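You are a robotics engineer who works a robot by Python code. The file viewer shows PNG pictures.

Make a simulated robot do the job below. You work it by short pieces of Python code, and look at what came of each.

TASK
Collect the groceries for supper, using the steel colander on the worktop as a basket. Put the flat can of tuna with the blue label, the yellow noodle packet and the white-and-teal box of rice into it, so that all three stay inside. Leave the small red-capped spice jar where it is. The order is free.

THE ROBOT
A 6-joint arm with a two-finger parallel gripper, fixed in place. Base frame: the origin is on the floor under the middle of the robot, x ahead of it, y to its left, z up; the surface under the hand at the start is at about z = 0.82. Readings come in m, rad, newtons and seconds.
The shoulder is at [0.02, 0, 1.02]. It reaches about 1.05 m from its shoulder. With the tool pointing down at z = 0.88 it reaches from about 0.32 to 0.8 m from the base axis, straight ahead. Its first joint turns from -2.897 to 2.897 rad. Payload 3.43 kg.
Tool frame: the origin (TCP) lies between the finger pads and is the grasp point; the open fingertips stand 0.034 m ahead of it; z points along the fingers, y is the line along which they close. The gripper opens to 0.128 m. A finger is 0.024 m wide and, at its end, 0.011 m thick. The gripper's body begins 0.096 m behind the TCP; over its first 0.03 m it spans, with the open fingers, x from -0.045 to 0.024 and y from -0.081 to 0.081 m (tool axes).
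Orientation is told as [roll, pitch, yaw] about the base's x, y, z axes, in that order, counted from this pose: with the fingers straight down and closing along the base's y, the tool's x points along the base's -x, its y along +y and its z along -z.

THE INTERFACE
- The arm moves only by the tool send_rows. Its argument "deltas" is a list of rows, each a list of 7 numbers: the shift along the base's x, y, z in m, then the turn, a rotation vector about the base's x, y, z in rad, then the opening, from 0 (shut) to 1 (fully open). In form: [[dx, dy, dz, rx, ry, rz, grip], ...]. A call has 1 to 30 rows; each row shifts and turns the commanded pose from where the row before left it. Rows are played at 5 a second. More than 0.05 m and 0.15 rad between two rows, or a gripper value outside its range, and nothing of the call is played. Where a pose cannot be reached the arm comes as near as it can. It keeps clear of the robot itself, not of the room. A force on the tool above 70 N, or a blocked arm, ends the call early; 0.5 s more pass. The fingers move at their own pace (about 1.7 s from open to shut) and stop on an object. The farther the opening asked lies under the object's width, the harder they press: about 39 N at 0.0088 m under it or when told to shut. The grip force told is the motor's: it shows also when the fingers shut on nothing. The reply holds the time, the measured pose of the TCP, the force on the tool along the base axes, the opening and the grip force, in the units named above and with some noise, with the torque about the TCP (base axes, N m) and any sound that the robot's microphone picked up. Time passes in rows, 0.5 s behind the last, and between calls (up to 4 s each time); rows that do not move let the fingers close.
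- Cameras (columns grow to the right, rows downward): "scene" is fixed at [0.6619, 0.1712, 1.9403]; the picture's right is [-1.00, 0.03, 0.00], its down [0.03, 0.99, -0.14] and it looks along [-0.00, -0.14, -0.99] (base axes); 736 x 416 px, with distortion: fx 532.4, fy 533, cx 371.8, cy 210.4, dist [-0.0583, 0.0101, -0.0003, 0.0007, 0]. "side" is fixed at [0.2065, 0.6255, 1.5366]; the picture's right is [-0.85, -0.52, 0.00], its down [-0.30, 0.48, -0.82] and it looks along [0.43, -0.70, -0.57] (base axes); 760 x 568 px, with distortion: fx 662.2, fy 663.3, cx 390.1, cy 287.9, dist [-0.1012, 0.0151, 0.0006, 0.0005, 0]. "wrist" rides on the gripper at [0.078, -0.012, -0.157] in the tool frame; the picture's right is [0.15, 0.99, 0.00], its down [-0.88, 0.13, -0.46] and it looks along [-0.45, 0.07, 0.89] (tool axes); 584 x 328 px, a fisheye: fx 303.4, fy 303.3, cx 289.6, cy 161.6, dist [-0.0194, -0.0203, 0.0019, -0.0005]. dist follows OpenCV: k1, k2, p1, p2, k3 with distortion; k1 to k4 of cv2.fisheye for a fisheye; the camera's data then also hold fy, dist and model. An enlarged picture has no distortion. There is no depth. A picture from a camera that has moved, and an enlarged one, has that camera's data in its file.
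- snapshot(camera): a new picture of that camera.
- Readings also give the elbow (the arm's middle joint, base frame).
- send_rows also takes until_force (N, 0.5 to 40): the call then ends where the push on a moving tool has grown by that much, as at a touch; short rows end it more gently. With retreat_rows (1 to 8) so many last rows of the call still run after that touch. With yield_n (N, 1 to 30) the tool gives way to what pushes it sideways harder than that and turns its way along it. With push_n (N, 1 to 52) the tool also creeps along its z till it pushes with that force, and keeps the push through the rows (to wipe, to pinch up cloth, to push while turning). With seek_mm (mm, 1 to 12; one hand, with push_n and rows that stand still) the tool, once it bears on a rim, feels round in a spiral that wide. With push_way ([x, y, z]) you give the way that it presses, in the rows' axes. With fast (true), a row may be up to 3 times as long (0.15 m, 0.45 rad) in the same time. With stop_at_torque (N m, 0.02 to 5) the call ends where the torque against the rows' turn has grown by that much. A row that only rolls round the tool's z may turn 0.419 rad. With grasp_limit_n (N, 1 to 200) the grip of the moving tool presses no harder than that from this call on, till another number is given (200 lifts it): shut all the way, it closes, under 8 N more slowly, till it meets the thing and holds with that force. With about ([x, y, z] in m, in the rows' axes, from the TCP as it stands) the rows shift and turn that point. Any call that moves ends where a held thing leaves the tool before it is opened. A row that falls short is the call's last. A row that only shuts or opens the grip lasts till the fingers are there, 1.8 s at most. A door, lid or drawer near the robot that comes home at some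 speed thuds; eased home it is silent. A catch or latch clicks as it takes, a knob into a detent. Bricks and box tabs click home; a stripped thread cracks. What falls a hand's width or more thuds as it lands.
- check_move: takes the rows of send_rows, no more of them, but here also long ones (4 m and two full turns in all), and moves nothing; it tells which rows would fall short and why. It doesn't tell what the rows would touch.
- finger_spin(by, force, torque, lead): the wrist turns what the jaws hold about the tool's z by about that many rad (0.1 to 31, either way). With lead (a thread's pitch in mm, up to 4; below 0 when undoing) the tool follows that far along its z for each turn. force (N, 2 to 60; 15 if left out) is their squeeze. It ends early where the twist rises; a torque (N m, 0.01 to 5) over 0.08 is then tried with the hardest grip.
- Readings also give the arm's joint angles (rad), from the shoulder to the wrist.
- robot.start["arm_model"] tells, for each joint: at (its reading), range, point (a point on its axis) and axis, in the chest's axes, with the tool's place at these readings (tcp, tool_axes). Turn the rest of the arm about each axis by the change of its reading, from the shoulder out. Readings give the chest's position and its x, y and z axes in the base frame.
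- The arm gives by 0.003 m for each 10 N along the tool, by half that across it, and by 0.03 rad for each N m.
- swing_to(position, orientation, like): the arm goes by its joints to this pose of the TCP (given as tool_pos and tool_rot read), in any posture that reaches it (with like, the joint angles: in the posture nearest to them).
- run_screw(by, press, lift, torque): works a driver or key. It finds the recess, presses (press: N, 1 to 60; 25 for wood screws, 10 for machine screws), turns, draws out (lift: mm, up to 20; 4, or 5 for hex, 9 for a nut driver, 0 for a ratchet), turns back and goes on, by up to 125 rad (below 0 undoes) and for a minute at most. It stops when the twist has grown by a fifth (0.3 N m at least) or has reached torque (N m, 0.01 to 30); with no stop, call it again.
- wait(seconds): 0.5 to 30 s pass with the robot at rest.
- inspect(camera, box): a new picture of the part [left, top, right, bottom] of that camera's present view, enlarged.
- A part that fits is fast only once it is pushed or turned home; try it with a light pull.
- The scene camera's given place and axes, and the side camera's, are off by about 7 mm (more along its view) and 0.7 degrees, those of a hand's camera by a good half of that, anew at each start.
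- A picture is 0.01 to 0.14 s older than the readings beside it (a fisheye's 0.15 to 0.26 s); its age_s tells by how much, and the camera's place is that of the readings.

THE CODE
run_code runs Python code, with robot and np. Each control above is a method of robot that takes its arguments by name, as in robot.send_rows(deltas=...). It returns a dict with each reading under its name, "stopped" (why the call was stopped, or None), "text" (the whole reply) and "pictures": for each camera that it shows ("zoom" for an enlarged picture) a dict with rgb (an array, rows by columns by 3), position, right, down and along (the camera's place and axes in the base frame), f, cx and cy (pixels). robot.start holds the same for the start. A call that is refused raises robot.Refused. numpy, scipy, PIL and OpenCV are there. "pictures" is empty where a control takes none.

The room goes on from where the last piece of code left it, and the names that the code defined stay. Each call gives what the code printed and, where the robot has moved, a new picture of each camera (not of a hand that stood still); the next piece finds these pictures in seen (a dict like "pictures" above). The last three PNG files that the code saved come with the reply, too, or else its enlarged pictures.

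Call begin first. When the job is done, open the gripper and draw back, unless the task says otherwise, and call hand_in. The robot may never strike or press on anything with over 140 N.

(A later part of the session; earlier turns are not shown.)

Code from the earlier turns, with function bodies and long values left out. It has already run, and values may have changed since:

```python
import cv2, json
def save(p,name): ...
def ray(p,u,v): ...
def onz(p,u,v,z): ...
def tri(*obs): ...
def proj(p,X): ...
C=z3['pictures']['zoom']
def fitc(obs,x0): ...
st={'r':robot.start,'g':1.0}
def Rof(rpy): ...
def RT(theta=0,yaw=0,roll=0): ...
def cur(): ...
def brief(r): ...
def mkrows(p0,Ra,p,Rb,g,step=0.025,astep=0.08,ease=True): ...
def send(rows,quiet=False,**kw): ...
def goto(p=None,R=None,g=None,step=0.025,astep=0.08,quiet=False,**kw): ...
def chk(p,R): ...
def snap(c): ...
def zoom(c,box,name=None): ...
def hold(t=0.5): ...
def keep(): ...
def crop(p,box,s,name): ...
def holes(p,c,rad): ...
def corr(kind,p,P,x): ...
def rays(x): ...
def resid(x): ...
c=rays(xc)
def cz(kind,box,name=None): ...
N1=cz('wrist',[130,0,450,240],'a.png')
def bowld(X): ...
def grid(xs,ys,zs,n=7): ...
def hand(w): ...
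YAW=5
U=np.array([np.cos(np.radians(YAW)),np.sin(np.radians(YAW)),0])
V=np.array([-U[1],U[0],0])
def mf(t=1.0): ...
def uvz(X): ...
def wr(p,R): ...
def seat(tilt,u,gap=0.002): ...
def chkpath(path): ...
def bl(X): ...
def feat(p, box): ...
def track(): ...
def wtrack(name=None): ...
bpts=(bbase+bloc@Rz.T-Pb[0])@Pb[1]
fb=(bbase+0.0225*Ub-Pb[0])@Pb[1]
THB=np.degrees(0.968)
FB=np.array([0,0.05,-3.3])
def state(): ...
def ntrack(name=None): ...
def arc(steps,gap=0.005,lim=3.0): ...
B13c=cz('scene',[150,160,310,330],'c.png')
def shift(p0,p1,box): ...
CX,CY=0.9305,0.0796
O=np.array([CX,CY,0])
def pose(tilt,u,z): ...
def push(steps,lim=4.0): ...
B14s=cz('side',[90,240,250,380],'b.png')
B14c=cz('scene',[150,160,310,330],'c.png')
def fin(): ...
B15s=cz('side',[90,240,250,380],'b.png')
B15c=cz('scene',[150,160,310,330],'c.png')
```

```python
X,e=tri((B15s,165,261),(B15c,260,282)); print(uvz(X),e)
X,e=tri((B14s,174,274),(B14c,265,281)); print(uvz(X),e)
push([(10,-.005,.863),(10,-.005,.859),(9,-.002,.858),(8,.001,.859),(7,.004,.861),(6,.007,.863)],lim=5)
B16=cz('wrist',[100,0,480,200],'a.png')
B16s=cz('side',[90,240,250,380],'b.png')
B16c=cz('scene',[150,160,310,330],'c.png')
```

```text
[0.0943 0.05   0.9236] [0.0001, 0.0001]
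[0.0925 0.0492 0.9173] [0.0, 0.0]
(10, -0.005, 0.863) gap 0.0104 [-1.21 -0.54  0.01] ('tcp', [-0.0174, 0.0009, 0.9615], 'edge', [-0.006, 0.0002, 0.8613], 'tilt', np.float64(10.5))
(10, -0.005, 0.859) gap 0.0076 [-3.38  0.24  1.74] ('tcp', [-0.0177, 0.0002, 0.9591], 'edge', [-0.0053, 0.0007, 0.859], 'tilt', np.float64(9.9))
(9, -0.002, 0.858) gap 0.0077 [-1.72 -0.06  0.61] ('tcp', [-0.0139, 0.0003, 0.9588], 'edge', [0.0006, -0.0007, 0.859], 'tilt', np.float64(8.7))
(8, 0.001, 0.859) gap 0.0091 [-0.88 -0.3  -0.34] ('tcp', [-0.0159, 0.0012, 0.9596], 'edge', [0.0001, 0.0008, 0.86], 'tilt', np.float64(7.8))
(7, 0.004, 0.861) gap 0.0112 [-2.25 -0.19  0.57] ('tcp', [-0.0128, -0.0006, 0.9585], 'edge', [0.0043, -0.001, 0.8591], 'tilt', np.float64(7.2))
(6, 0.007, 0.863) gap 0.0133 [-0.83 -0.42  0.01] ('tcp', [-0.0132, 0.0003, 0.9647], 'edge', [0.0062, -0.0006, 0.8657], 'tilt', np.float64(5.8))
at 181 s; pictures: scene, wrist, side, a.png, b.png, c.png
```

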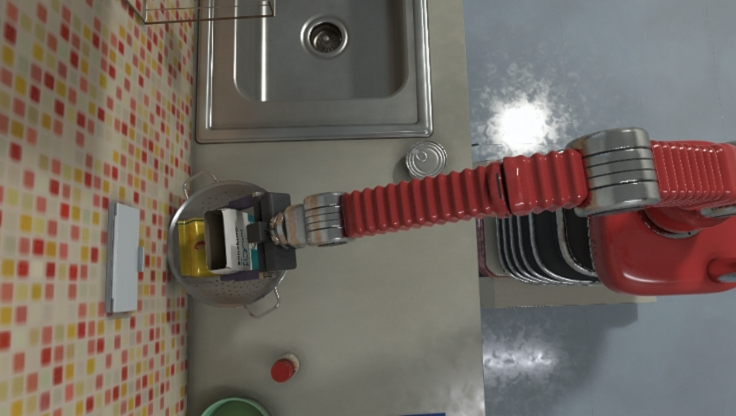

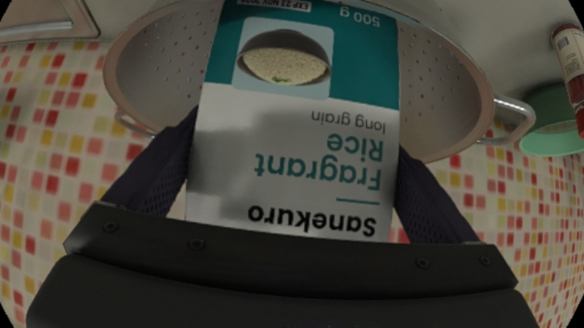

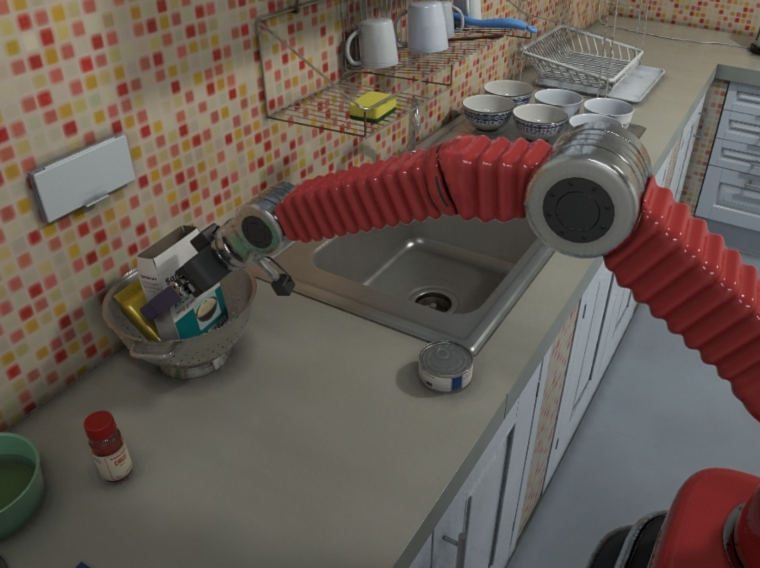

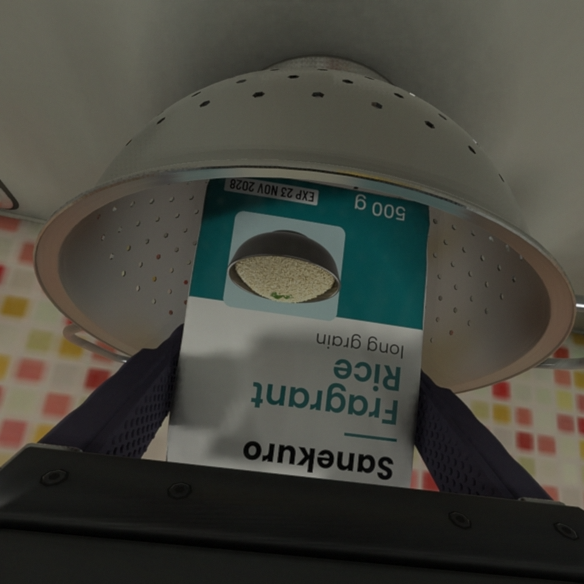

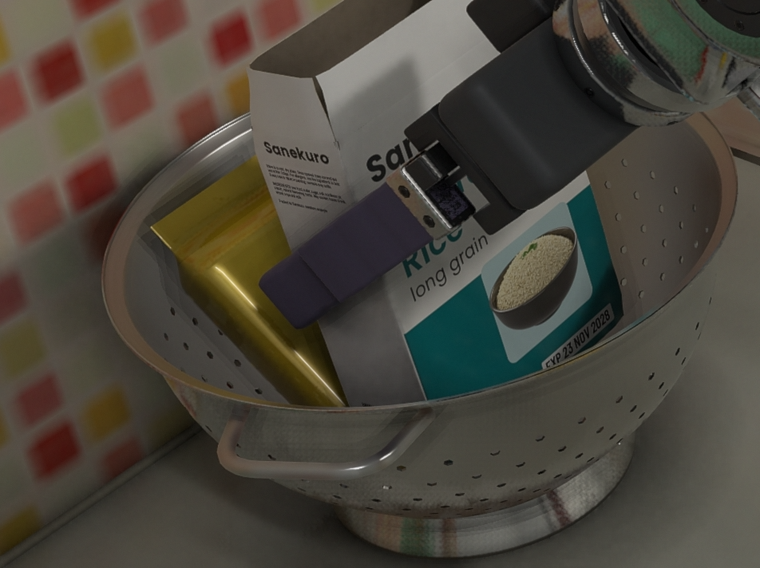

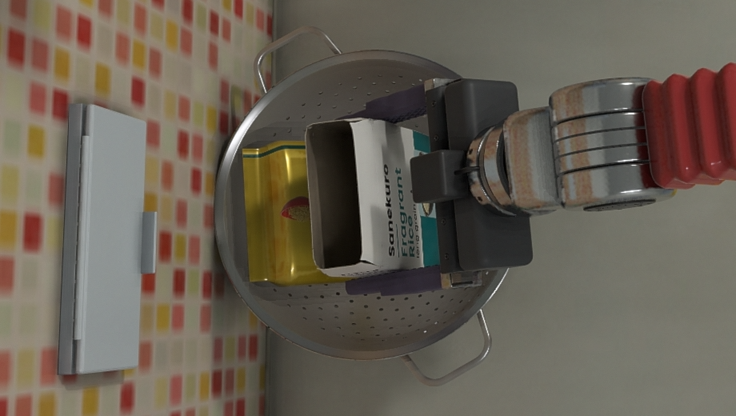

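```python
X,e=tri((B16s,150,228),(B16c,249,282)); print(uvz(X),e)
push([(6,.007,.858),(6,.008,.855),(5,.011,.855),(4,.014,.856),(3,.017,.857),(2,.020,.858),(1,.023,.859)],lim=5)
B17s=cz('side',[90,240,250,380],'b.png')
B17c=cz('scene',[150,160,310,330],'c.png'); print(wtrack(),st['r']['joint angles'])
```

```text
[0.0975 0.0498 0.9385] [0.0, 0.0]
(6, 0.007, 0.858) gap 0.0098 [-0.23 -0.27  0.06] ('tcp', [-0.0113, 0.0006, 0.9556], 'edge', [0.008, -0.0001, 0.8566], 'tilt', np.float64(6.0))
(6, 0.008, 0.855) gap 0.008 [-0.4  -0.09 -0.05] ('tcp', [-0.0115, 0.0013, 0.9545], 'edge', [0.0077, 0.0003, 0.8555], 'tilt', np.float64(6.0))
(5, 0.011, 0.855) gap 0.0086 [-1.39 -0.21 -0.08] ('tcp', [-0.0104, 0.0006, 0.954], 'edge', [0.0098, 0.0009, 0.8551], 'tilt', np.float64(5.4))
(4, 0.014, 0.856) gap 0.0098 [-4.71  0.22 -0.84] ('tcp', [-0.009, 0.0009, 0.953], 'edge', [0.0127, -0.0, 0.8545], 'tilt', np.float64(4.6))
(3, 0.017, 0.857) gap 0.0109 [-7.92 -0.51 -1.4 ] ('tcp', [-0.009, -0.0003, 0.954], 'edge', [0.0146, -0.0009, 0.8559], 'tilt', np.float64(3.4))
limit
(1, 0, 0.75) [-0.087, 0.859, 0.0, 1.162, 0.002, 0.211, -0.003]
at 188 s; pictures: scene, wrist, side, b.png, c.png
```

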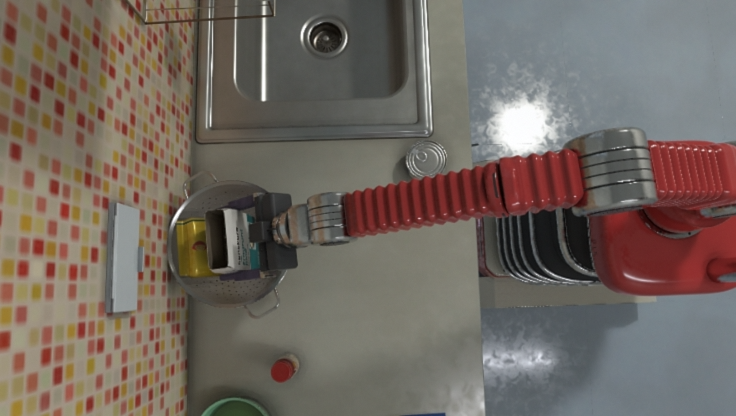

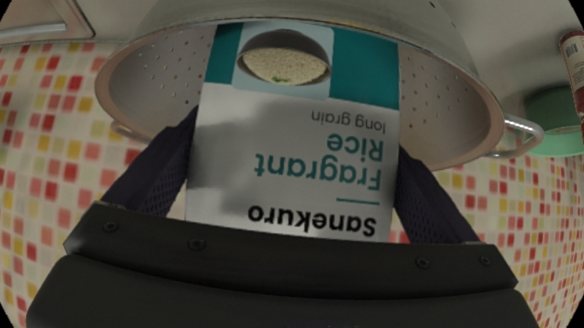

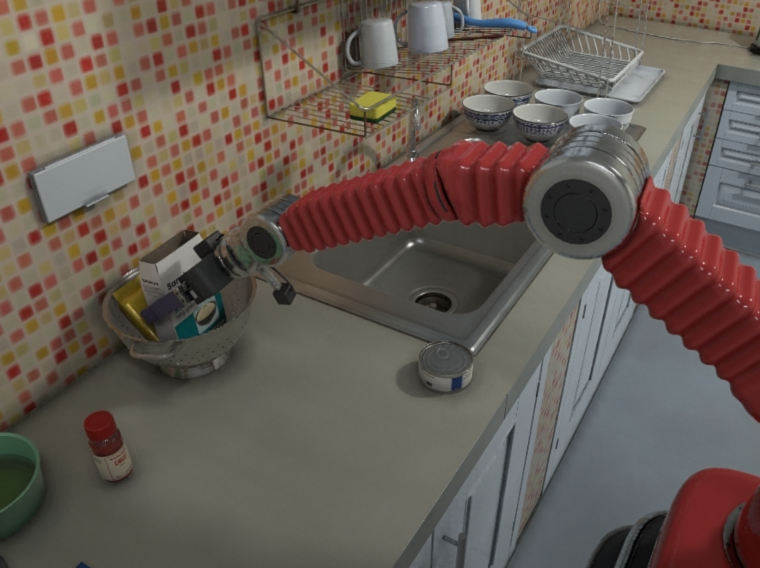

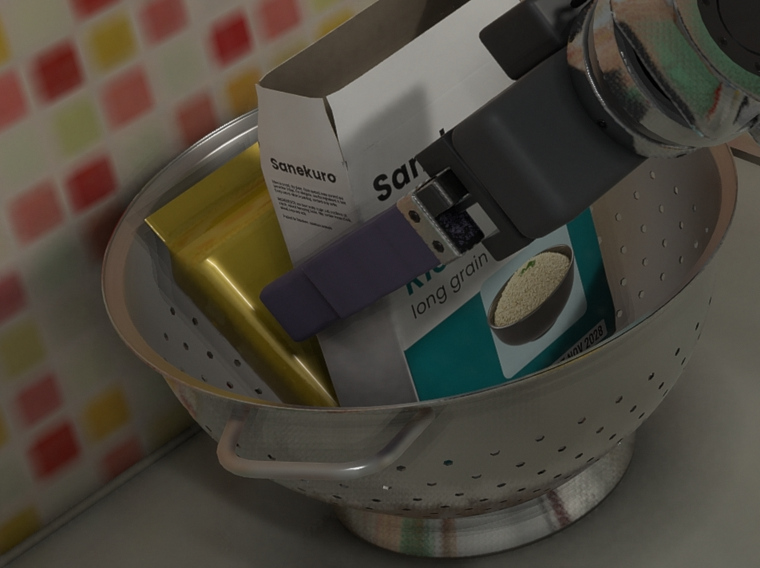

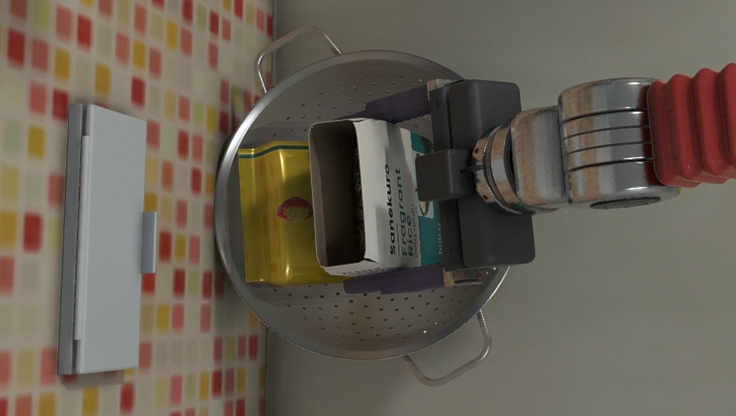

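```python
for i in range(3):
    send([[0,0,0.0025,0,0,0,0]],quiet=True); f=mf(0.6)-FB; print(f.round(2),state())
    if np.linalg.norm(f)<1.5: break
B18s=cz('side',[90,240,250,380],'b.png')
B18c=cz('scene',[150,160,310,330],'c.png')
```

```text
[-7.8  -0.58 -1.4 ] ('tcp', [-0.0102, 0.001, 0.9554], 'edge', [0.0134, 0.0004, 0.8573], 'tilt', np.float64(3.4))
[-7.63  0.05 -1.9 ] ('tcp', [-0.0094, -0.0007, 0.9572], 'edge', [0.0142, -0.0011, 0.8591], 'tilt', np.float64(3.4))
[-5.57 -0.65 -1.03] ('tcp', [-0.0064, -0.0001, 0.9631], 'edge', [0.019, -0.0005, 0.8655], 'tilt', np.float64(2.3))
at 192 s; pictures: scene, wrist, side, b.png, c.png
```

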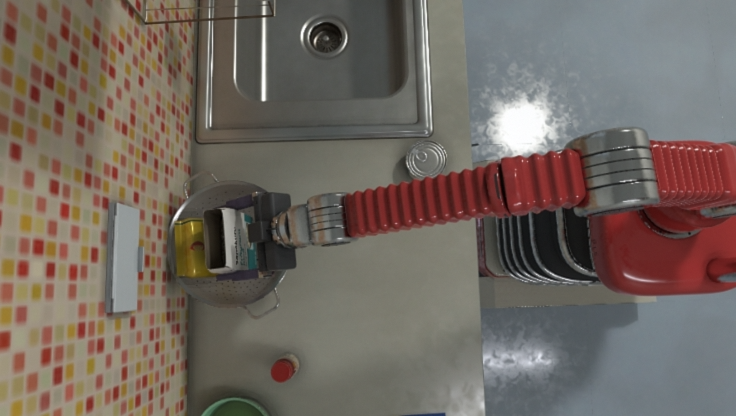

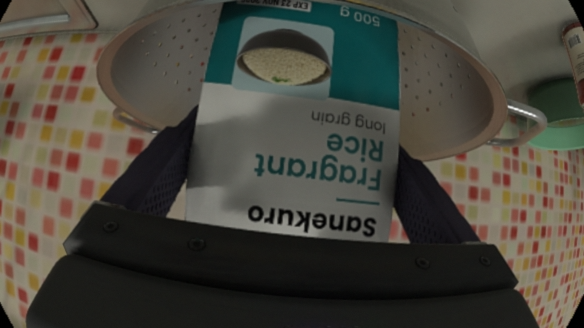

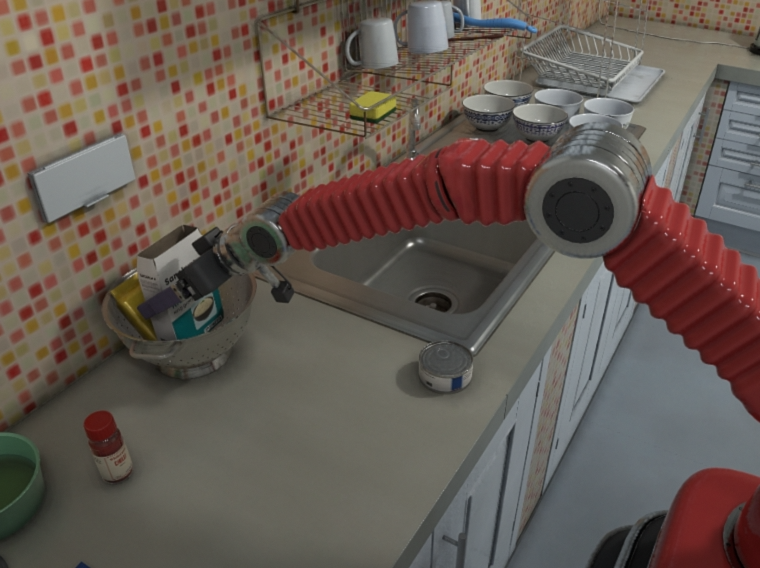

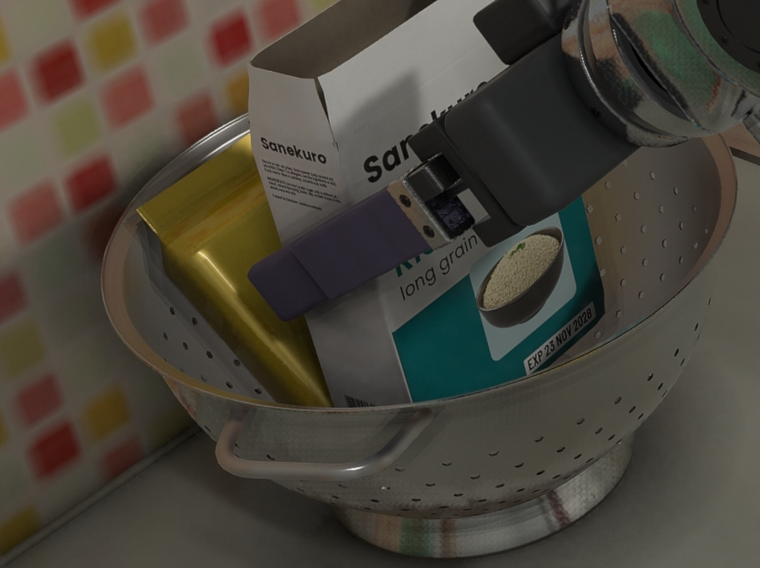

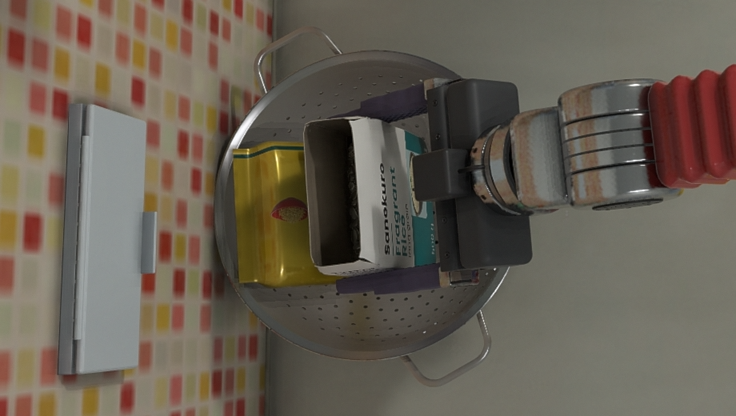

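```python
X,e=tri((B18s,137,210),(B18c,238,283)); print(uvz(X),e)
for i in range(6):
    send([[*(-0.0015*U[:2]),0,0,0,0,0]],quiet=True); f=mf(0.6)-FB; print('back',f.round(2),state())
    if f[0]>-1.2: break
for i in range(12):
    d=-0.001*U if f[0]<-1.8 else 0*U
    send([[d[0],d[1],-0.002,0,0,0,0]],quiet=True); f=mf(0.6)-FB; print('down',f.round(2),state())
    if f[2]>2.5: break
B19s=cz('side',[90,240,250,380],'b.png')
B19c=cz('scene',[150,160,310,330],'c.png'); print(wtrack('a.png'))
```

```text
[0.103  0.0497 0.9453] [0.0005, 0.0005]
back [-0.28 -0.06 -0.08] ('tcp', [-0.0086, -0.0008, 0.9633], 'edge', [0.0172, -0.0014, 0.8658], 'tilt', np.float64(2.1))
down [-0.24  0.2   0.06] ('tcp', [-0.0079, 0.0005, 0.9609], 'edge', [0.018, -0.0002, 0.8634], 'tilt', np.float64(2.1))
down [-0.14  0.04 -0.44] ('tcp', [-0.0085, -0.0003, 0.9594], 'edge', [0.0174, -0.0009, 0.8619], 'tilt', np.float64(2.1))
down [ 0.11 -0.03 -0.3 ] ('tcp', [-0.007, -0.0011, 0.9566], 'edge', [0.0188, -0.0018, 0.8591], 'tilt', np.float64(2.1))
down [ 0.12  0.21 -0.36] ('tcp', [-0.0072, -0.001, 0.9542], 'edge', [0.0186, -0.0016, 0.8567], 'tilt', np.float64(2.1))
down [-0.76  0.02  0.34] ('tcp', [-0.0068, 0.0011, 0.9529], 'edge', [0.019, 0.0004, 0.8554], 'tilt', np.float64(2.1))
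down [-0.21  0.15 -0.24] ('tcp', [-0.0075, -0.0011, 0.9501], 'edge', [0.0183, -0.0018, 0.8526], 'tilt', np.float64(2.1))
down [ 0.2   0.18 -0.48] ('tcp', [-0.007, 0.0009, 0.9504], 'edge', [0.019, 0.0003, 0.8529], 'tilt', np.float64(2.0))
down [ 0.2   0.19 -0.34] ('tcp', [-0.0077, -0.0003, 0.9465], 'edge', [0.0184, -0.001, 0.849], 'tilt', np.float64(2.0))
down [0.59 0.51 1.48] ('tcp', [-0.0071, 0.0005, 0.9456], 'edge', [0.019, -0.0, 0.8481], 'tilt', np.float64(2.0))
down [1.04 2.09 5.54] ('tcp', [-0.0072, 0.0008, 0.9444], 'edge', [0.0188, 0.0001, 0.8469], 'tilt', np.float64(2.1))
(1, 1, 0.53)
at 205 s; pictures: scene, wrist, side, b.png, c.png, a.png
```

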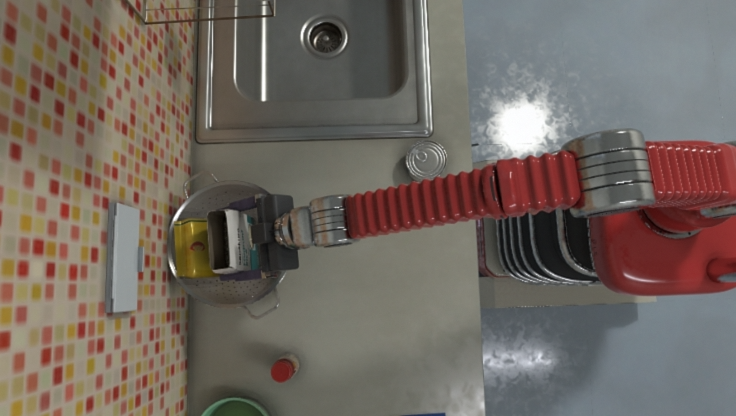

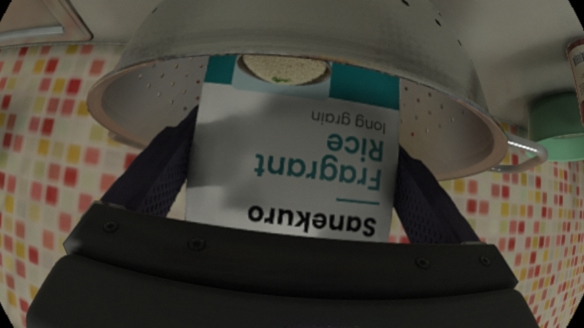

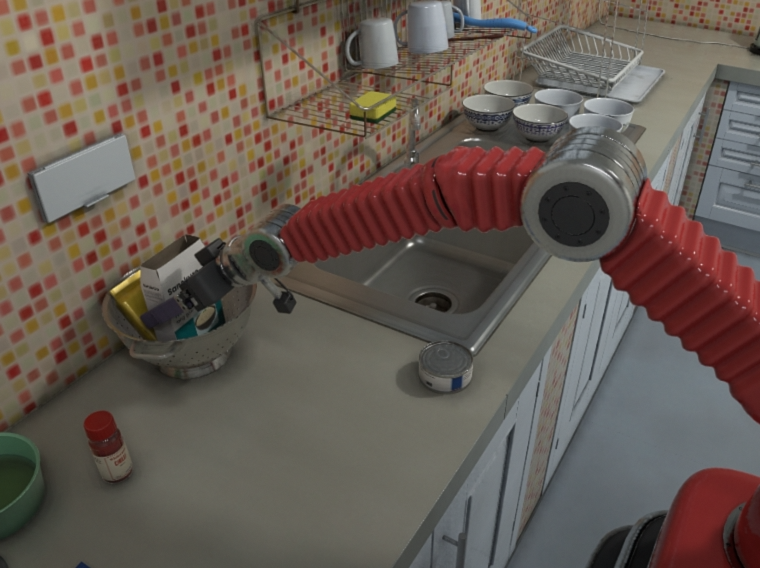

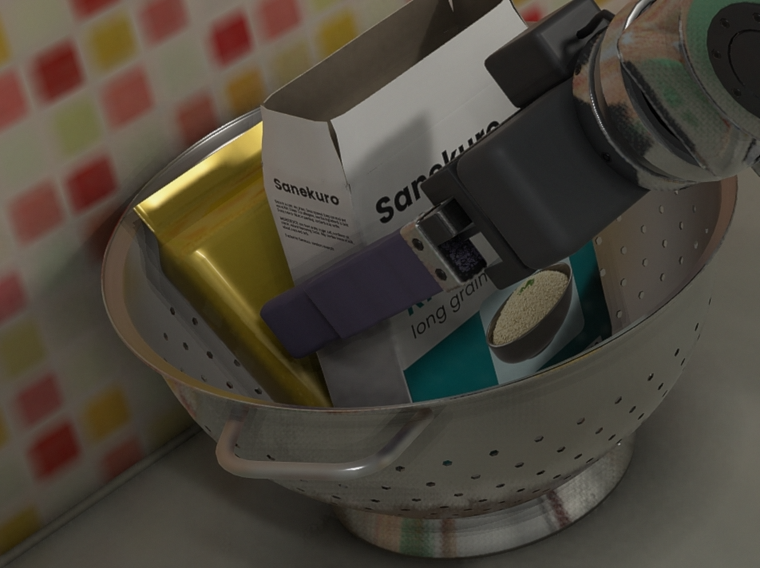

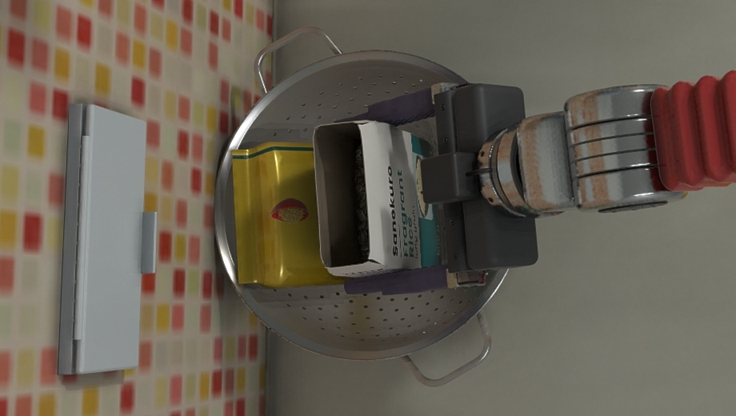

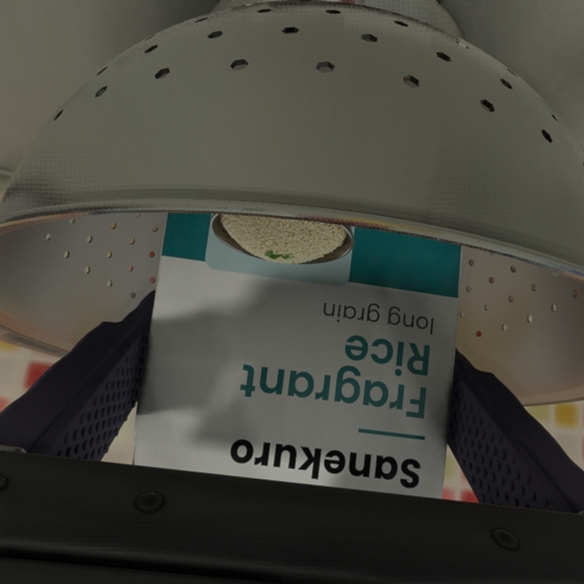

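```python
send([[0.0005,0.001,0,0,0,0,0]],quiet=True); print((mf(0.6)-FB).round(2),state())
send([[0,0,0,0,0,0,0.91]]); print(mf(1.0))
B20c=cz('scene',[150,160,310,330],'a.png')
send([[0,0,0,0,0,0,1.0]]); print(mf(1.0))
B20s=cz('side',[90,220,250,380],'b.png')
B20c=cz('scene',[150,160,310,330],'c.png'); print(wtrack())
```

```text
[-0.24  1.86  6.83] ('tcp', [-0.0067, 0.0009, 0.9443], 'edge', [0.0191, 0.0001, 0.8468], 'tilt', np.float64(2.1))
{'t': 207.8, 'tool_pos': [0.9239, 0.0796, 0.9441], 'tool_rot': [-0.002, -0.93, 0.083], 'ft_force': [-0.7, -0.3, 0.0], 'wrist_torque': [-0.03, -0.01, 0.01], 'gripper_width': 0.1163, 'finger_force': 0.0, 'stopped': None}
   ['mean force: [0.35, 0.02, -0.04]', "joints allow a turn about the tool's z of: [2.967, -2.967]"]
[ 0.04 -0.03  0.08]
{'t': 209.6, 'tool_pos': [0.9234, 0.0797, 0.9441], 'tool_rot': [-0.002, -0.928, 0.083], 'ft_force': [0.2, 0.4, -0.1], 'wrist_torque': [-0.01, -0.01, 0.0], 'gripper_width': 0.1277, 'finger_force': 0.0, 'stopped': None}
   ['mean force: [0.2, -0.06, 0.04]', "joints allow a turn about the tool's z of: [2.967, -2.967]"]
[-0.28 -0.48 -0.26]
(0, 6, 0.53)
at 211 s; pictures: scene, wrist, side, a.png, b.png, c.png
```

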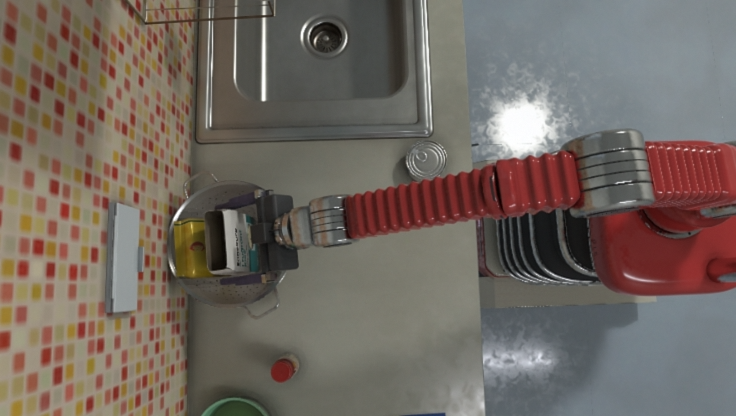

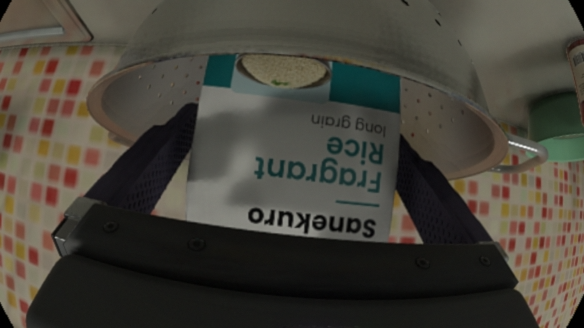

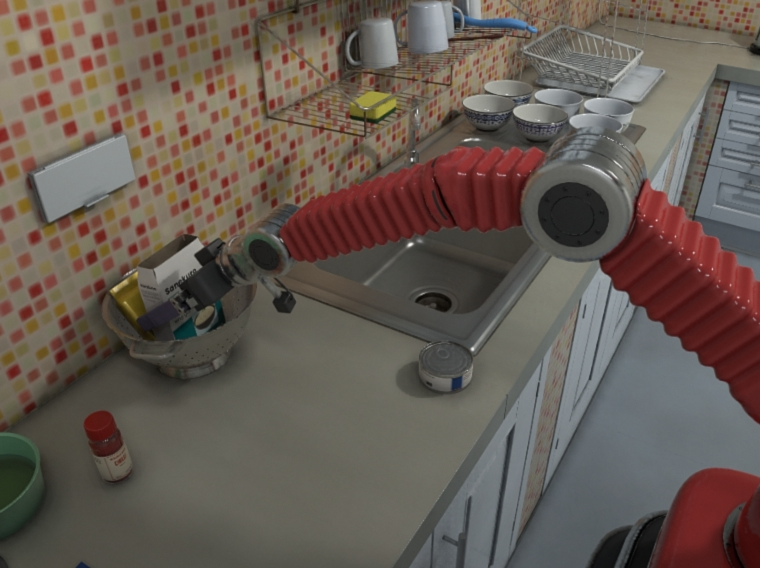

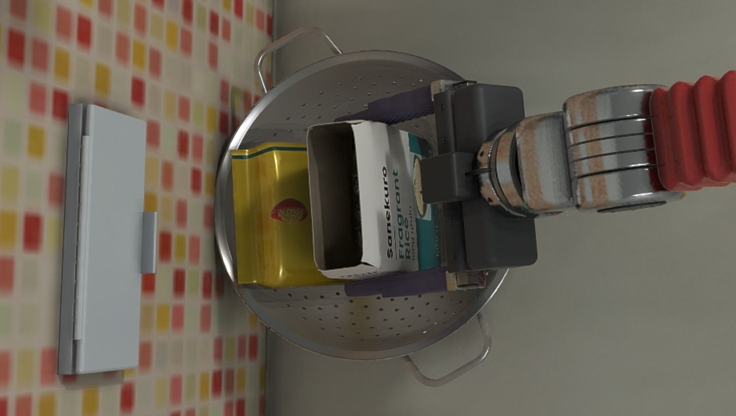

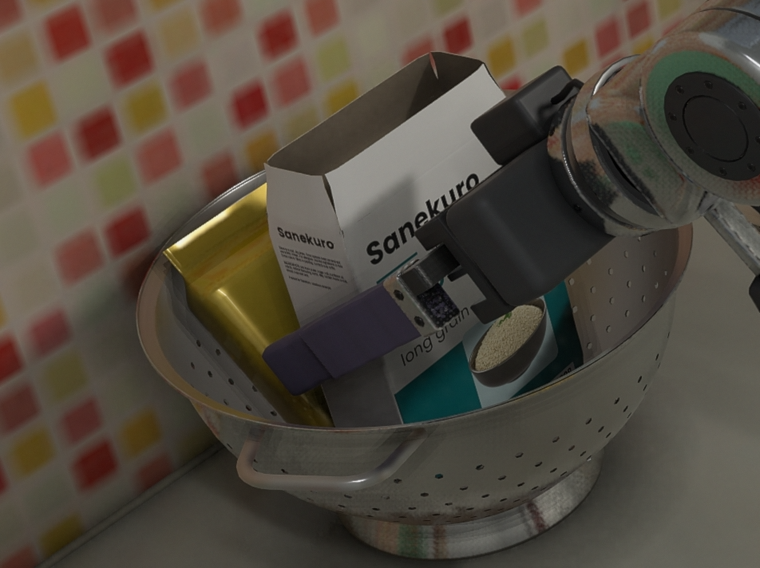

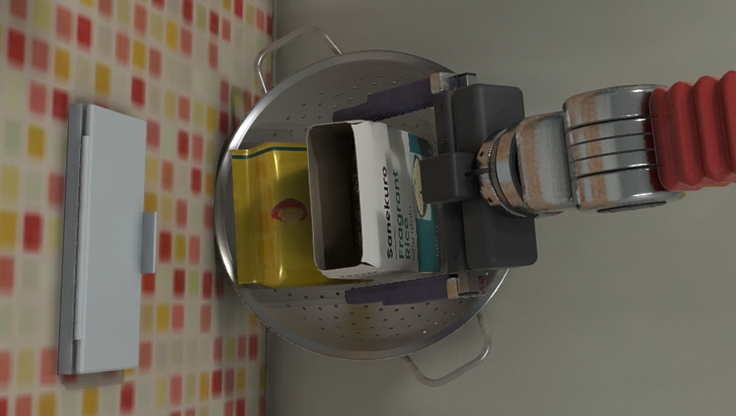

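```python
p,R=cur()
r=goto(p-0.075*R[:,2]+[0,0,0.01],step=0.006,until_force=3)
goto([0.82,0.07,1.07],RT(35,YAW),step=0.015,quiet=True)
goto([0.85,0.072,1.08],RT(22,YAW),step=0.015,quiet=True); print(st['r']['joint angles'])
K1=cz('wrist',[170,0,410,220],'a.png')
goto([0.66,-0.03,1.08],RT(22,0),quiet=True)
K1s=cz('side',[90,220,270,390],'b.png')
K1c=cz('scene',[150,160,310,330],'c.png')
```

```text
{'t': 214.4, 'tool_pos': [0.8637, 0.0767, 0.9974], 'tool_rot': [-0.002, -0.93, 0.083], 'ft_force': [0.5, 0.8, -0.7], 'wrist_torque': [0.0, 0.0, 0.06], 'gripper_width': 0.1277, 'finger_force': 0.1, 'stopped': None}
   ["joints allow a turn about the tool's z of: [2.967, -3.142]"]
[-0.089, 0.93, 0.0, 0.513, -0.003, 1.314, 0.0]
at 221 s; pictures: scene, wrist, side, a.png, b.png, c.png
```

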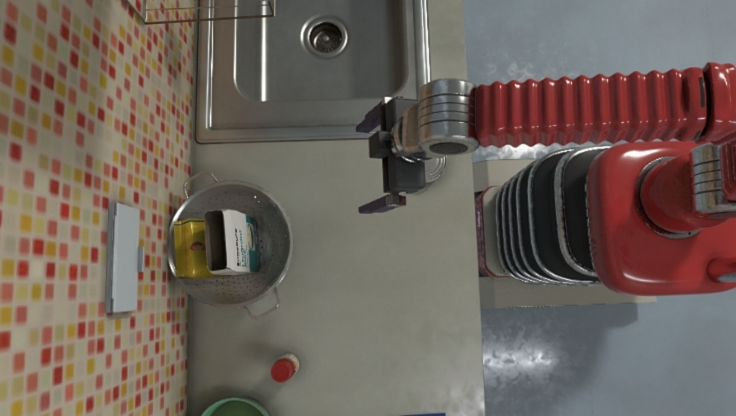

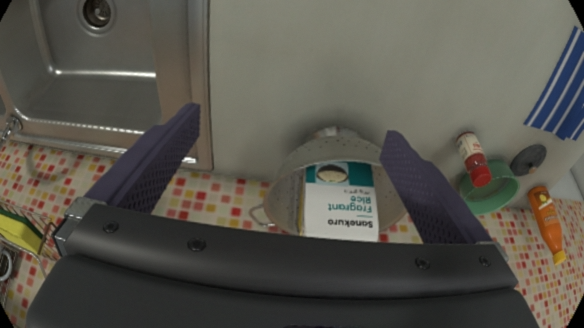

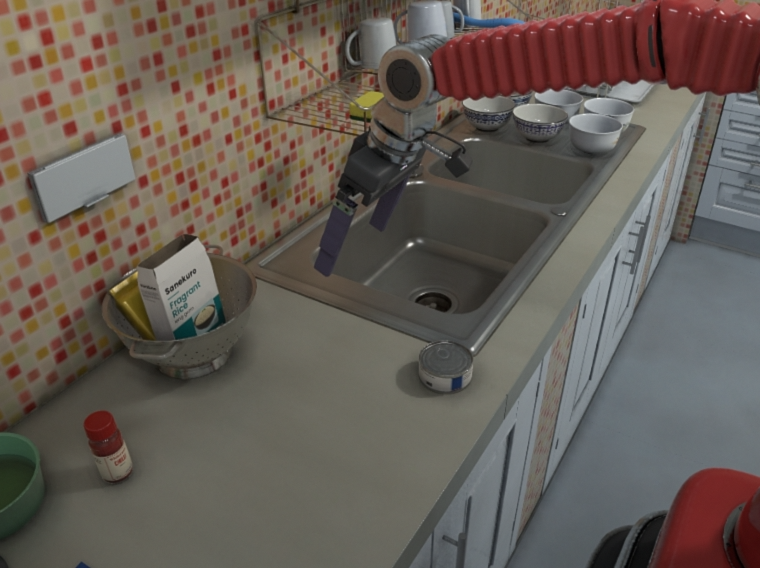

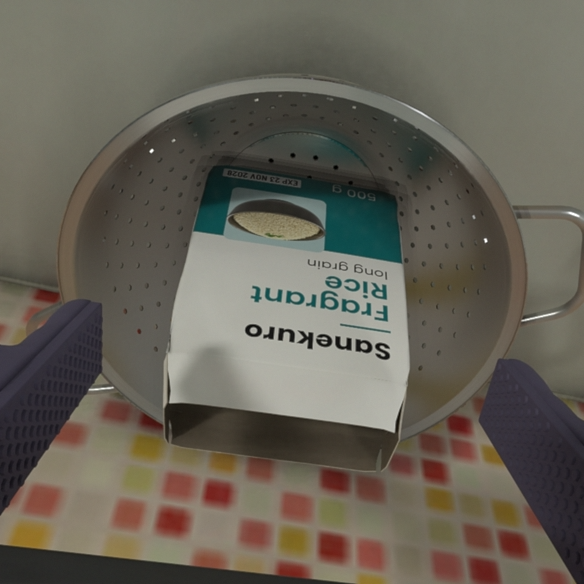

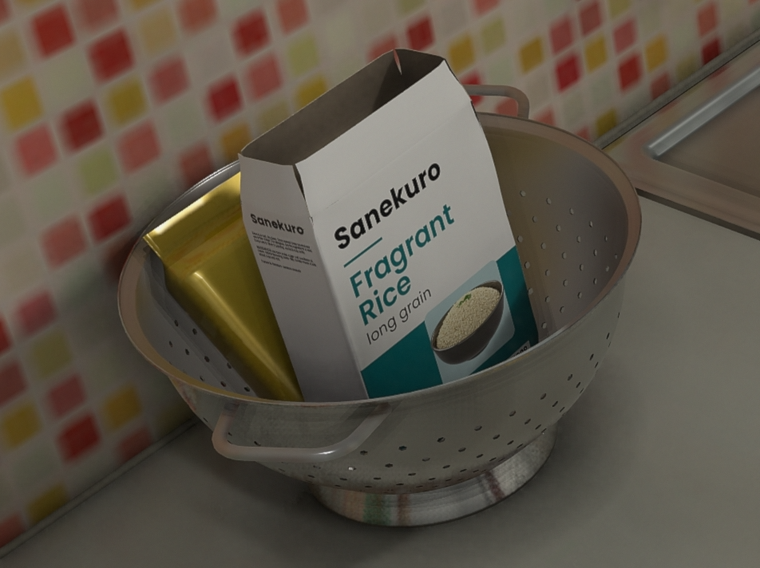

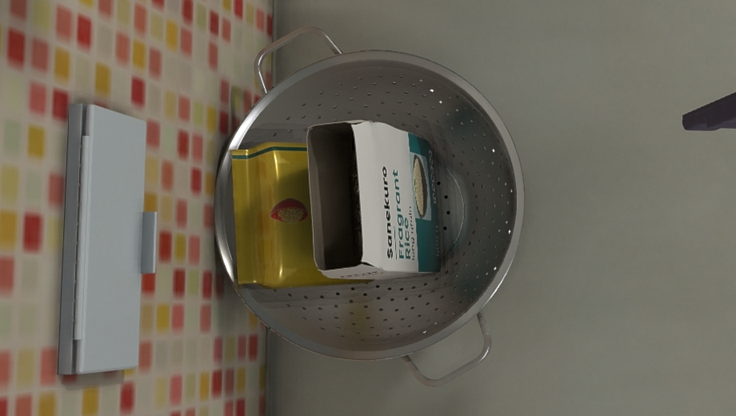

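```python
for obs in [((K1,211,166),(K1c,432,143)),((K1,396,195),(K1c,440,270)),((K1,194,232),(K1c,408,133),(K1s,516,247)),((K1,402,263),(K1c,418,272),(K1s,361,371)),((K1,170,403),(K1c,352,124),(K1s,444,60)),((K1,395,433),(K1c,362,262),(K1s,296,163))]:
    X,e=tri(*obs); print(uvz(X),e)
def boxd(X):   # distance in front of the box's near face
    u=(X-O)@U; v=(X-O)@V
    uf=-0.031+(X[:,2]-0.88)*0.07
    return np.where((X[:,2]<1.022)&(np.abs(v)<0.06),uf-u,np.maximum(uf-u,np.maximum(X[:,2]-1.022,np.abs(v)-0.06)))
canc=np.array([0.548,-0.0916,0.837])
ang=np.linspace(0,2*np.pi,36,endpoint=False)
cloc=np.array([(0.0425*np.cos(a),0.0425*np.sin(a),h) for a in ang for h in(-0.02,0.02)])
for thp in (50,55,60):
  for past,zc in ((0.014,0.842),(0.008,0.842)):
    Rk=RT(thp,0); Tk=np.array([canc[0],canc[1],zc])-(0.034-past)*Rk[:,2]
    cp=(canc+cloc-Tk)@Rk; cc=(canc-Tk)@Rk
    hd=hand(0.095); low=min((Tk+v@Rk.T)[:,2].min() for v in hd.values())
    for th in (12,15,18,22):
        R=RT(th,YAW); best=None
        for u in np.arange(-0.09,-0.05,0.001):
            for z in np.arange(0.875,0.94,0.001):
                p=O+u*U+[0,0,z]-R@cc; X=p+cp@R.T
                if best is not None and z>=best[1]: break
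                if boxd(X).min()>0.002 and bowld(X).min()>0.002 and bowld(p+hd['fing'][::3]@R.T).min()>0.002: best=(u,z,p); break
        if best: 
            p=best[2]; print(thp,past,'low',round(low,3),'th',th,'can',np.round(best[:2],3),'reach',round(wr(p,R),3),'cangap',round(bowld(p+cp@R.T).min(),4),{k:round(boxd(p+v@R.T).min(),3) for k,v in hd.items()})
```

```text
[-0.0346 -0.054   0.8627] [0.001, 0.001]
[-0.0314  0.0528  0.8549] [0.0003, 0.0003]
[-0.0266 -0.0554  0.9156] [0.0015, 0.0007, 0.0009]
[-0.0262  0.0549  0.9152] [0.0005, 0.0005, 0.0001]
[-0.0116 -0.0484  1.0226] [0.0008, 0.0007, 0.0007]
[-0.0115  0.0493  1.022 ] [0.0007, 0.0004, 0.0004]
at 221 s; pictures: none, as the robot has not moved
```

```python
print('edge',[onz(c['S'],*q,0.817).round(3) for q in [(464,10),(472,150),(480,300)]], onz(c['F'],612,150,0.817).round(3), onz(N1,105,150,0.817).round(3))
print('sink',[onz(c['F'],*q,0.817).round(3) for q in [(100,78),(370,70),(402,30)]], tri((c['F'],390,45),(c['E'],572,168)))
for thp in (72,76,80):
  for past,zc in ((0.012,0.846),):
    Rk=RT(thp,0); Tk=np.array([canc[0],canc[1],zc])-(0.034-past)*Rk[:,2]
    cp=(canc+cloc-Tk)@Rk; cc=(canc-Tk)@Rk
    hd=hand(0.092); low={k:round((Tk+v@Rk.T)[:,2].min(),3) for k,v in hd.items()}
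    for th in (12,14,17):
        R=RT(th,YAW); best=None
        for u in np.arange(-0.085,-0.06,0.001):
            for z in np.arange(0.88,0.94,0.001):
                p=O+u*U+[0,0,z]-R@cc; X=p+cp@R.T
                if best is not None and z>=best[1]: break
                if boxd(X).min()>0.001 and bowld(X).min()>0.001: best=(u,z,p); break
        if best: 
            p=best[2]; print(thp,'th',th,'can',np.round(best[:2],3),'reach',round(wr(p,R),3),round(wr(p+[0,0,0.05],R),3),'fing',round(bowld(p+hd['fing']@R.T).min(),4),{k:float(round(boxd(p+v@R.T).min(),3)) for k,v in hd.items()})
    print(low)
for psi in (30,40,45):
    Rk=RT(77,psi); Tk=np.array([canc[0],canc[1],0.846])-0.022*Rk[:,2]
    print(psi,'cam x max',(Tk+hand(0.1)['cam']@Rk.T)[:,0].max().round(3),'wrist',(Tk-0.251*Rk[:,2]).round(3),chkpath([([0.56,-0.10,1.02],RT(30,psi)),(Tk+[0,0,0.1],Rk),(Tk,Rk),(Tk+[0,0,0.1],Rk),([0.62,-0.05,1.03],RT(40,25)),(O-0.085*U+[0,0,1.03],RT(25,YAW))]))
```

```text
edge [array([ 0.445, -0.445,  0.817]), array([ 0.445, -0.12 ,  0.817]), array([0.444, 0.199, 0.817])] [ 0.446 -0.116  0.817] [0.445 0.173 0.817]
sink [array([ 0.644, -0.149,  0.817]), array([ 0.539, -0.15 ,  0.817]), array([ 0.525, -0.166,  0.817])] (array([ 0.532 , -0.1547,  0.836 ]), [0.0008, 0.0008])
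72 th 12 can [-0.071  0.912] reach 0.811 0.822 fing 0.0086 {'fing': 0.02, 'body': 0.038, 'cam': 0.14}
72 th 14 can [-0.071  0.92 ] reach 0.803 0.815 fing 0.0126 {'fing': 0.02, 'body': 0.043, 'cam': 0.146}
72 th 17 can [-0.072  0.928] reach 0.789 0.801 fing 0.0125 {'fing': 0.022, 'body': 0.052, 'cam': 0.155}
{'fing': np.float64(0.831), 'body': np.float64(0.86), 'cam': np.float64(0.804)}
76 th 12 can [-0.07   0.901] reach 0.81 0.82 fing 0.0072 {'fing': 0.018, 'body': 0.036, 'cam': 0.138}
76 th 14 can [-0.07   0.903] reach 0.8 0.811 fing 0.0072 {'fing': 0.018, 'body': 0.041, 'cam': 0.143}
76 th 17 can [-0.071  0.917] reach 0.788 0.8 fing 0.009 {'fing': 0.02, 'body': 0.05, 'cam': 0.153}
{'fing': np.float64(0.831), 'body': np.float64(0.851), 'cam': np.float64(0.791)}
80 th 12 can [-0.068  0.901] reach 0.812 0.823 fing 0.0085 {'fing': 0.015, 'body': 0.034, 'cam': 0.136}
80 th 14 can [-0.069  0.901] reach 0.801 0.812 fing 0.0079 {'fing': 0.016, 'body': 0.039, 'cam': 0.142}
80 th 17 can [-0.07   0.901] reach 0.786 0.797 fing 0.0053 {'fing': 0.017, 'body': 0.047, 'cam': 0.151}
{'fing': np.float64(0.832), 'body': np.float64(0.843), 'cam': np.float64(0.777)}
30 cam x max 0.406 wrist [ 0.318 -0.225  0.907] every row is in reach
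40 cam x max 0.429 wrist [ 0.344 -0.263  0.907] every row is in reach
45 cam x max 0.441 wrist [ 0.36  -0.28   0.907] every row is in reach
at 221 s; pictures: scene, wrist, side
```

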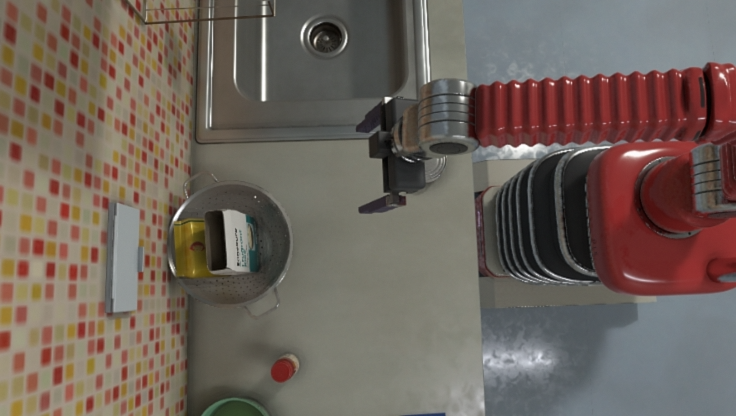

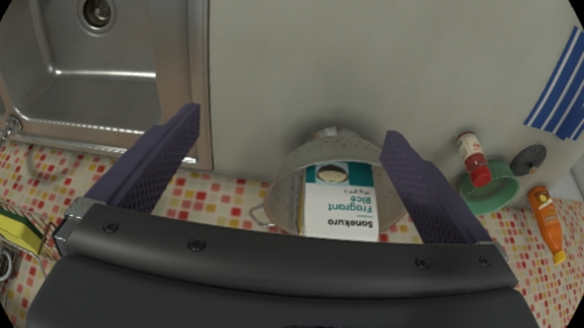

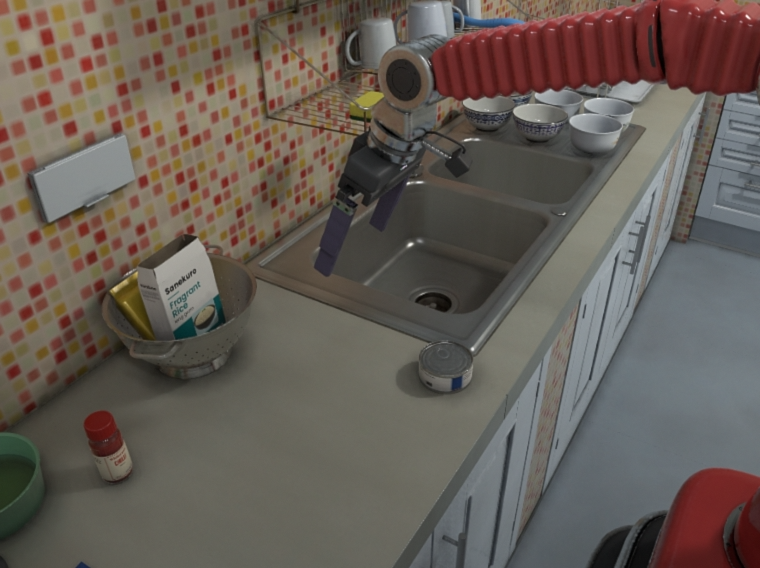

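```python
PSI=30;THC=80
Rk=RT(THC,PSI); Tk=np.array([canc[0],canc[1],0.846])-0.022*Rk[:,2]
path=[([0.57,-0.09,1.03],RT(35,PSI)),(Tk+[0,0,0.12],Rk),(Tk,Rk),(Tk+[0,0,0.12],Rk),([0.62,-0.05,1.03],RT(40,25)),(O-0.085*U+[0,0,1.03],RT(25,YAW))]
t=chkpath(path); print(t, Tk, (Tk+hand(0.1)['cam']@Rk.T).max(0).round(3))
assert t.startswith('every')
goto(*path[0],g=0.86,quiet=True)
goto(*path[1],astep=0.06); print(st['r']['joint angles'])
goto(Tk+[0,0,0.06],Rk,step=0.01); print(st['r']['joint angles'])
L1=cz('wrist',[130,0,450,240],'a.png')
L1s=cz('side',[380,250,620,450],'b.png')
L1c=cz('scene',[380,80,560,220],'c.png')
```

```text
would fall short: row 3 (row 3: joint 6 at its end (1 is at the shoulder); short by 0.017 m and 0.0 rad; another posture of the arm reaches the last pose) [ 0.52923689 -0.10243289  0.84982026] [ 0.407 -0.176  0.824]
Traceback (most recent call last):
  File "code46", line 6, in <module>
    assert t.startswith('every')
           ~~~~~~~~~~~~^^^^^^^^^
AssertionError
at 221 s; pictures: scene, wrist, side
```

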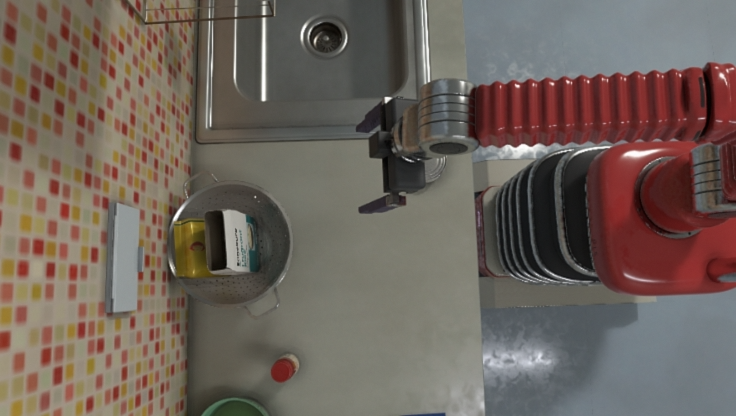

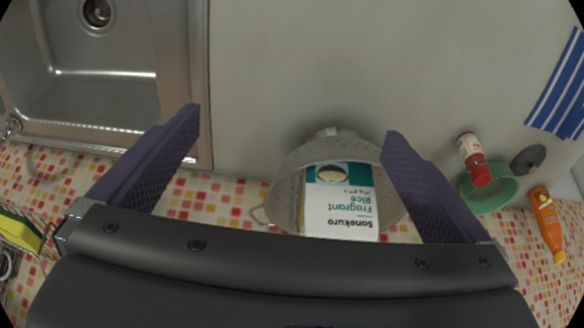

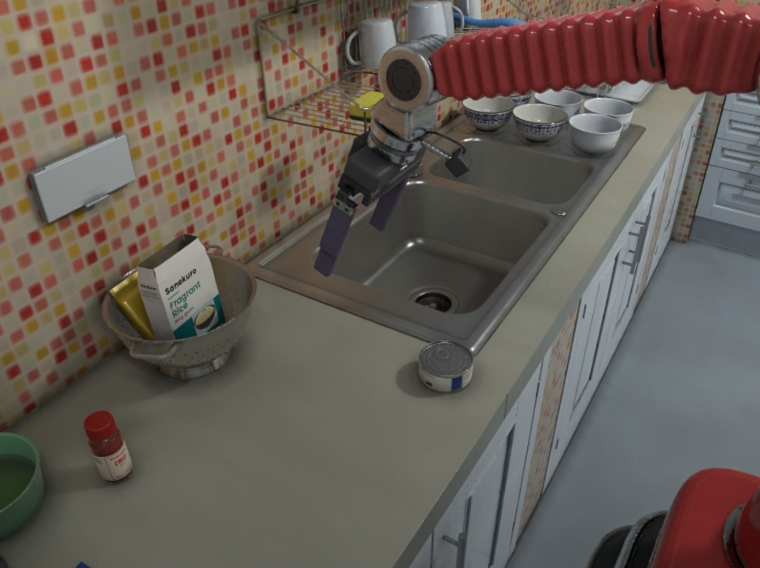

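```python
for thc,psi in [(80,20),(80,25),(80,35),(79,30),(78,30),(78,25),(78,35),(77,30),(80,10),(80,-20),(80,-30)]:
    Rk=RT(thc,psi); Tk=np.array([canc[0],canc[1],0.846])-0.022*Rk[:,2]
    path=[([0.57,-0.09,1.03],RT(35,psi)),(Tk+[0,0,0.12],Rk),(Tk-[0,0,0.004],Rk),(Tk+[0,0,0.12],Rk),([0.62,-0.05,1.03],RT(40,psi*0.8)),(O-0.085*U+[0,0,1.03],RT(25,YAW))]
    print(thc,psi,(Tk+hand(0.1)['cam']@Rk.T)[:,0].max().round(3),chkpath(path)[:150])
```

```text
80 20 0.389 would fall short: row 3, 4 (row 3: joint 6 at its end (1 is at the shoulder); short by 0.063 m and 0.0 rad; another posture of the arm reaches the las
80 25 0.398 would fall short: row 3 (row 3: joint 6 at its end (1 is at the shoulder); short by 0.042 m and 0.017 rad; another posture of the arm reaches the last
80 35 0.418 every row is in reach
79 30 0.407 would fall short: row 3 (row 3: joint 6 at its end (1 is at the shoulder); short by 0.012 m and 0.017 rad; another posture of the arm reaches the last
78 30 0.406 would fall short: row 3 (row 3: joint 6 at its end (1 is at the shoulder); short by 0.011 m and 0.0 rad; another posture of the arm reaches the last p
78 25 0.397 would fall short: row 3 (row 3: joint 6 at its end (1 is at the shoulder); short by 0.032 m and 0.017 rad; another posture of the arm reaches the last
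78 35 0.417 every row is in reach
77 30 0.406 every row is in reach
80 10 0.376 would fall short: row 2, 3, 4 (row 2: joint 3 at its end (1 is at the shoulder); short by 0.009 m and 0.087 rad; another posture of the arm reaches th
80 -20 0.381 would fall short: row 2, 3, 4 (row 2: joint 3 at its end (1 is at the shoulder); short by 0.02 m and 0.209 rad; another posture of the arm reaches the
80 -30 0.395 would fall short: row 2, 3, 4 (row 2: joint 3 at its end (1 is at the shoulder); short by 0.007 m and 0.07 rad; another posture of the arm reaches the
at 221 s; pictures: scene, wrist, side
```

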